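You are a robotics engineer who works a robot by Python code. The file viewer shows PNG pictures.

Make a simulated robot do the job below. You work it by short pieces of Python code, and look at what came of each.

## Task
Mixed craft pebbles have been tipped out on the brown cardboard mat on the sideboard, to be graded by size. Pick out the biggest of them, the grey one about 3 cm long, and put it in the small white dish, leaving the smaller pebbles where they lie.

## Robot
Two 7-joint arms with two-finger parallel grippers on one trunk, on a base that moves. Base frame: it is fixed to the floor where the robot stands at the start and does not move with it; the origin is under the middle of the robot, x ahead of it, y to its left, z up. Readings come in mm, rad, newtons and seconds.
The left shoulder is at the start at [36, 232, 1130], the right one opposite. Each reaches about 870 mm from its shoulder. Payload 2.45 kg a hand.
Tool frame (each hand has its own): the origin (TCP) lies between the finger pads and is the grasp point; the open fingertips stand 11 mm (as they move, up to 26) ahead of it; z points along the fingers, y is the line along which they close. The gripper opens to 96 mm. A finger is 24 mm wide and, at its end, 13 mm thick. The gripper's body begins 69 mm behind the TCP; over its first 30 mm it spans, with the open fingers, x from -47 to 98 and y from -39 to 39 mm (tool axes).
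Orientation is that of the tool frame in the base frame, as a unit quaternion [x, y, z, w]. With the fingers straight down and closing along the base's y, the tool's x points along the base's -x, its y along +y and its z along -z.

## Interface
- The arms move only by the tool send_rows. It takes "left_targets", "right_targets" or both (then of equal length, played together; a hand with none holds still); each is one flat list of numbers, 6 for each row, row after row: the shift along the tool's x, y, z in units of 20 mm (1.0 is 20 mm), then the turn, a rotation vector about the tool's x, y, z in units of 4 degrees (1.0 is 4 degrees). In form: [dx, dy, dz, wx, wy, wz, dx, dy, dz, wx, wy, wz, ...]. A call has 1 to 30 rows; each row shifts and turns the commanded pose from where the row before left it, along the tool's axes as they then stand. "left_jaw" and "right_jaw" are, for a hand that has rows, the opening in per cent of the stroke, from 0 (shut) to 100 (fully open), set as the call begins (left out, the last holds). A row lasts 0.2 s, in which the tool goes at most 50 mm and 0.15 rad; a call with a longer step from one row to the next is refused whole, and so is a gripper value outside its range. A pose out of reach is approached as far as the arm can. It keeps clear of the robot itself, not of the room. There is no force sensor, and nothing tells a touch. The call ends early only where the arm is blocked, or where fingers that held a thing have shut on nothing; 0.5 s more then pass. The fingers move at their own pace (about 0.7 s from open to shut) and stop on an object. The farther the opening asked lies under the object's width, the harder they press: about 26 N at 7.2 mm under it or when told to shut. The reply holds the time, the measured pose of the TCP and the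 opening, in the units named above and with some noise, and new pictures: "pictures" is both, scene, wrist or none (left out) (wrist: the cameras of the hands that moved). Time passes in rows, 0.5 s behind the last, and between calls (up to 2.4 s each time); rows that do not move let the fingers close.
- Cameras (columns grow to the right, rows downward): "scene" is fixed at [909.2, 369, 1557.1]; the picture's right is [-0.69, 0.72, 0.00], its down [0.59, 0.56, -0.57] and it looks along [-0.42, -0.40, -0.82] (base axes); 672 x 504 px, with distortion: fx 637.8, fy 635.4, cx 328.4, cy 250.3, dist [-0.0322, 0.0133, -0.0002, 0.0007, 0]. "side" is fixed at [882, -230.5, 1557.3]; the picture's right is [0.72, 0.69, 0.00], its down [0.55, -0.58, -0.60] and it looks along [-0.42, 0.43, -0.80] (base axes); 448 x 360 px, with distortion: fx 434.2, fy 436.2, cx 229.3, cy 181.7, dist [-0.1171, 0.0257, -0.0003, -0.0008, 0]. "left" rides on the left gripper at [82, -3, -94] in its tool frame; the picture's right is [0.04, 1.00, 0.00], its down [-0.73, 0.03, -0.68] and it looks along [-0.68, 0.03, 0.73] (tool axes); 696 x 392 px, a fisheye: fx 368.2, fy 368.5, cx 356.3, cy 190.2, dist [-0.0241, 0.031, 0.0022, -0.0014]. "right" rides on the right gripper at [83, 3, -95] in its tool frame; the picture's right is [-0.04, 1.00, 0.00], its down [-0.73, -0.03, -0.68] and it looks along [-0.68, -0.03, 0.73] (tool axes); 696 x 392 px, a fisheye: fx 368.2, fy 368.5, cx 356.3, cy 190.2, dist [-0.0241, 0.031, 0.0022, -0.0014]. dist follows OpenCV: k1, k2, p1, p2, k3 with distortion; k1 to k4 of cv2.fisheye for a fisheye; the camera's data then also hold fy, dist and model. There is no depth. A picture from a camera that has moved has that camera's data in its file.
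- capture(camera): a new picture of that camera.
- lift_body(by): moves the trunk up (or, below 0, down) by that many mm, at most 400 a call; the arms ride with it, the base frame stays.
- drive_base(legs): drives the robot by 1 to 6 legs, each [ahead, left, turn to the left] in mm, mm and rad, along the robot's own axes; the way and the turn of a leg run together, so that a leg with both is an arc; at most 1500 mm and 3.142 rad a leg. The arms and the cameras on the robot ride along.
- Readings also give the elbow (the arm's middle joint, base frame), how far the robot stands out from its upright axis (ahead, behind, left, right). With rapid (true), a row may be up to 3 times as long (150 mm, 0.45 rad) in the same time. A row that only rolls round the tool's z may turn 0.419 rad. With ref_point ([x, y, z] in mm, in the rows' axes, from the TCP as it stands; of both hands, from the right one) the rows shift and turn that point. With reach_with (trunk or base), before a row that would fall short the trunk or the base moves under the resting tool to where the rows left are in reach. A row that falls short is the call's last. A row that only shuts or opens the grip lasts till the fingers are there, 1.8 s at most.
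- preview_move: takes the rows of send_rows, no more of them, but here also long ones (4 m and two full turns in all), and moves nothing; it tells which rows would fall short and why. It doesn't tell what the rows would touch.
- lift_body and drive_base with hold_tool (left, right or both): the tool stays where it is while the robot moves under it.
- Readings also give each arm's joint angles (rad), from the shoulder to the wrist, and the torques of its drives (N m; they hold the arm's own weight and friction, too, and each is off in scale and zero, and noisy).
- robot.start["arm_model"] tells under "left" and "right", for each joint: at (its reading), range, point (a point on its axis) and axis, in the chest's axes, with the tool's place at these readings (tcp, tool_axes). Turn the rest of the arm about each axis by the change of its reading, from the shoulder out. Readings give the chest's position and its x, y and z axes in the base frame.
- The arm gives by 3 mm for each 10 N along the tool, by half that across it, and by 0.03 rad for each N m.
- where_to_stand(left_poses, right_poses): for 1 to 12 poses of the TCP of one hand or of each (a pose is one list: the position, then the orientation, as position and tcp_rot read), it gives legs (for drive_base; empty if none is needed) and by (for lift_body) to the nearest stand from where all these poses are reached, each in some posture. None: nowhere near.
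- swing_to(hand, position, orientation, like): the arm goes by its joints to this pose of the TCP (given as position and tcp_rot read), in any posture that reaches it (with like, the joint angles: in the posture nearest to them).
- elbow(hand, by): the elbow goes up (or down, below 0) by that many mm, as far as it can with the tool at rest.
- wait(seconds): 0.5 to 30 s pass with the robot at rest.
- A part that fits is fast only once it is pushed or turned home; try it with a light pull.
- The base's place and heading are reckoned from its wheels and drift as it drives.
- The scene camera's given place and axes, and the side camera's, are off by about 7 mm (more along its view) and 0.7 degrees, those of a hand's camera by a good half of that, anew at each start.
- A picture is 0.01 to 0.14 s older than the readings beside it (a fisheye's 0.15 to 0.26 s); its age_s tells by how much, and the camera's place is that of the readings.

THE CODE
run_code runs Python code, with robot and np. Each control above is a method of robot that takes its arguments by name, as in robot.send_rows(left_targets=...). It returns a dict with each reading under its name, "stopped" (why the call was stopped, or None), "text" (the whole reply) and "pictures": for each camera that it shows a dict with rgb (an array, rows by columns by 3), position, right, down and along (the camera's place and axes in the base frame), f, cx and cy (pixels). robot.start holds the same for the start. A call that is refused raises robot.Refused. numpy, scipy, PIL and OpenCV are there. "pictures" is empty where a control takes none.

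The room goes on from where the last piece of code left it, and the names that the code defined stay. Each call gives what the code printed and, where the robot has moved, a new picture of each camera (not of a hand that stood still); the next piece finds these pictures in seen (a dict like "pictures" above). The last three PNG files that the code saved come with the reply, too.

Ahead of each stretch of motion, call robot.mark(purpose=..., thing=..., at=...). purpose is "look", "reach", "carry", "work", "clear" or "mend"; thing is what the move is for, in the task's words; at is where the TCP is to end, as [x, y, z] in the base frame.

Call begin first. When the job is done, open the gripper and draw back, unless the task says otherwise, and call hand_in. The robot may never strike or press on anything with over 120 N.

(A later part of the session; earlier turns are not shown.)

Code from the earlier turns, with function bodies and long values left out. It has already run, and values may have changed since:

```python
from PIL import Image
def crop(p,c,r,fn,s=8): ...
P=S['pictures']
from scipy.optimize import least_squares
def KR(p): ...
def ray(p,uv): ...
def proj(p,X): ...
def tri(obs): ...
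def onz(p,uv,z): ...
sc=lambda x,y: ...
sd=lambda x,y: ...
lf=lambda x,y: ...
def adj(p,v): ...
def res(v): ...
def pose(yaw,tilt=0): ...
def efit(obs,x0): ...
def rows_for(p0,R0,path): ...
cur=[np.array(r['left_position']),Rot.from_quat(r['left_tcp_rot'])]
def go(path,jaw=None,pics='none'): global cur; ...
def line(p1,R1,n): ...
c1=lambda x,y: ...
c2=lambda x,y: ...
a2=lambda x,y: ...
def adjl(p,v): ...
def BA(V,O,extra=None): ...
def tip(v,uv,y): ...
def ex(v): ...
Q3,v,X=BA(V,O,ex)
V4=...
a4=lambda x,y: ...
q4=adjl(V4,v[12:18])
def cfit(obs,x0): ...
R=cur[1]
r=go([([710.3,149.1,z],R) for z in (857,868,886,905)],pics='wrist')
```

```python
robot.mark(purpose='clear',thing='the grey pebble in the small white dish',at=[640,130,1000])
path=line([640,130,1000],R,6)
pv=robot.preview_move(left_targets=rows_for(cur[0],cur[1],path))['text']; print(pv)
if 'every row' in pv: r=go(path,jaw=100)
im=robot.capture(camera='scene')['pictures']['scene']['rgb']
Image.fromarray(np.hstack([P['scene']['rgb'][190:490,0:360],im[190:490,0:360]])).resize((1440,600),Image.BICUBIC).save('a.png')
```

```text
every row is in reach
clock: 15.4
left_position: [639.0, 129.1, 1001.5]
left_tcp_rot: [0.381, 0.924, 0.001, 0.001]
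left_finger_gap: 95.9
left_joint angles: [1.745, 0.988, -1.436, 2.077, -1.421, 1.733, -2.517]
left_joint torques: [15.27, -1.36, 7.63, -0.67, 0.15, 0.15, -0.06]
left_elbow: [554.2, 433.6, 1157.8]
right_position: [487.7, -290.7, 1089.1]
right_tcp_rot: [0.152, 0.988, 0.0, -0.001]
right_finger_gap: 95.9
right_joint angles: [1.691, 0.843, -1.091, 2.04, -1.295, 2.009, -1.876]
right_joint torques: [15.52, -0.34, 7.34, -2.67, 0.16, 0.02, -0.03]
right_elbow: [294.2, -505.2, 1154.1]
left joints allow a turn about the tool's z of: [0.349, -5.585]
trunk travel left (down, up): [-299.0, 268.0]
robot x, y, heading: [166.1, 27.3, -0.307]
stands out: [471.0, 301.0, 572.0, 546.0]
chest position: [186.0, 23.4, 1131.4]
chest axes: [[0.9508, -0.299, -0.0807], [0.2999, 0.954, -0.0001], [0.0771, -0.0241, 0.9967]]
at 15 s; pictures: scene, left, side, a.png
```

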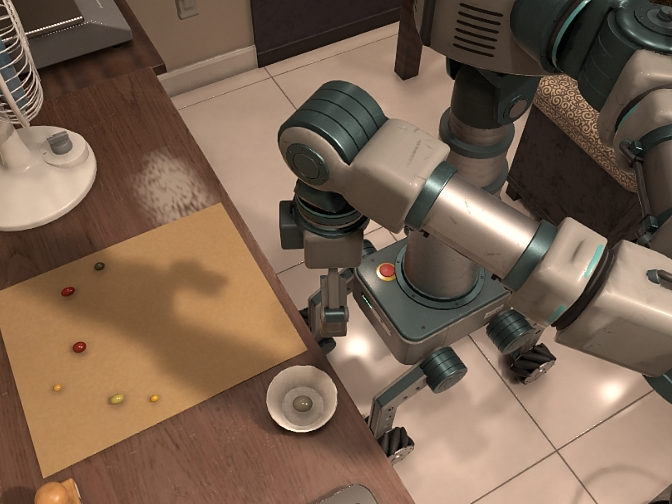

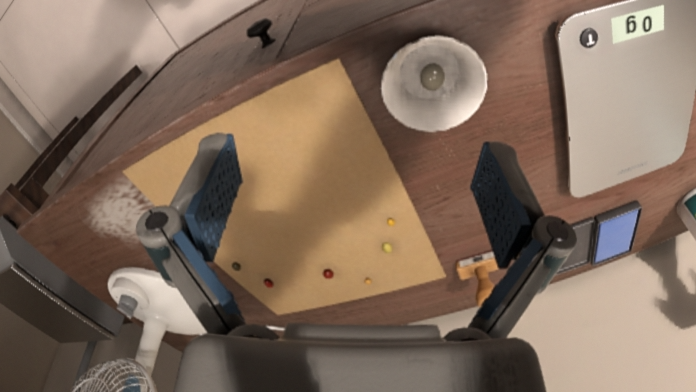

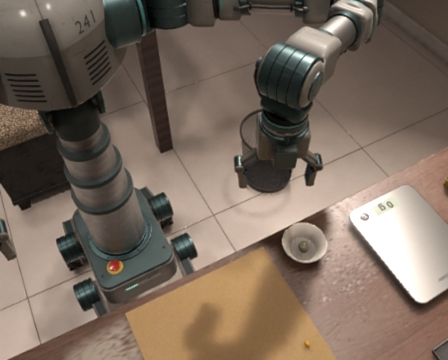

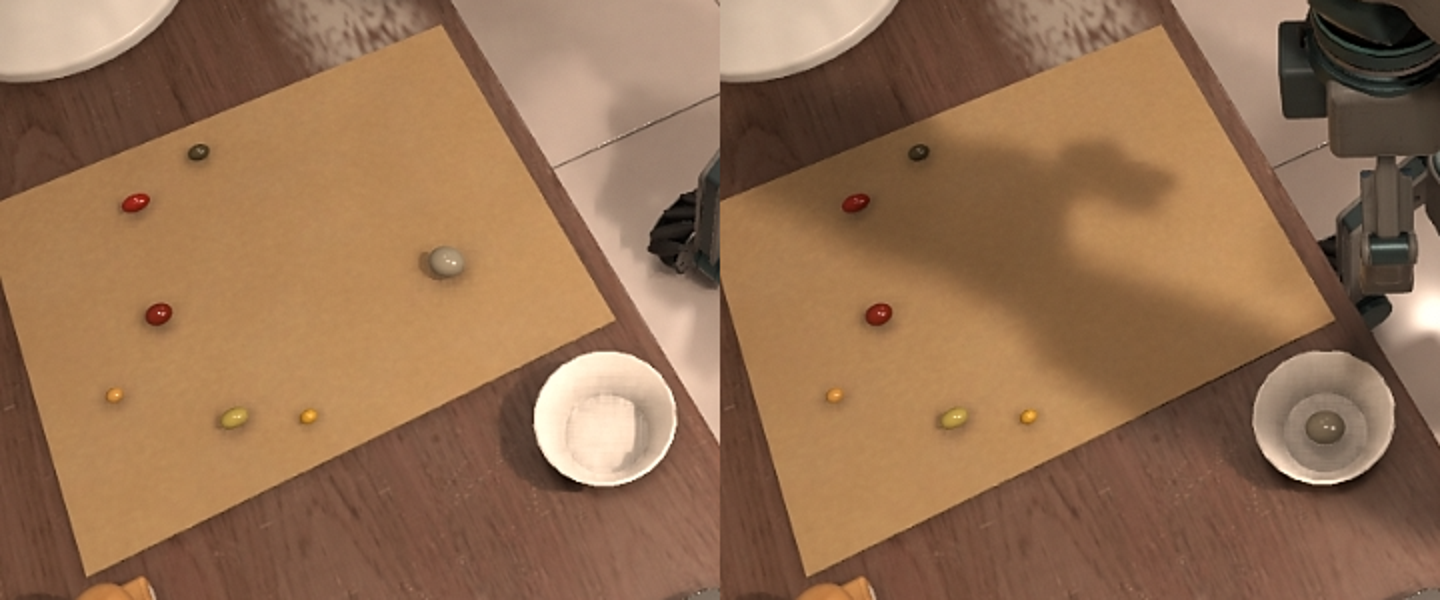

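Request:
hand_in()

```text
Handed in.
```

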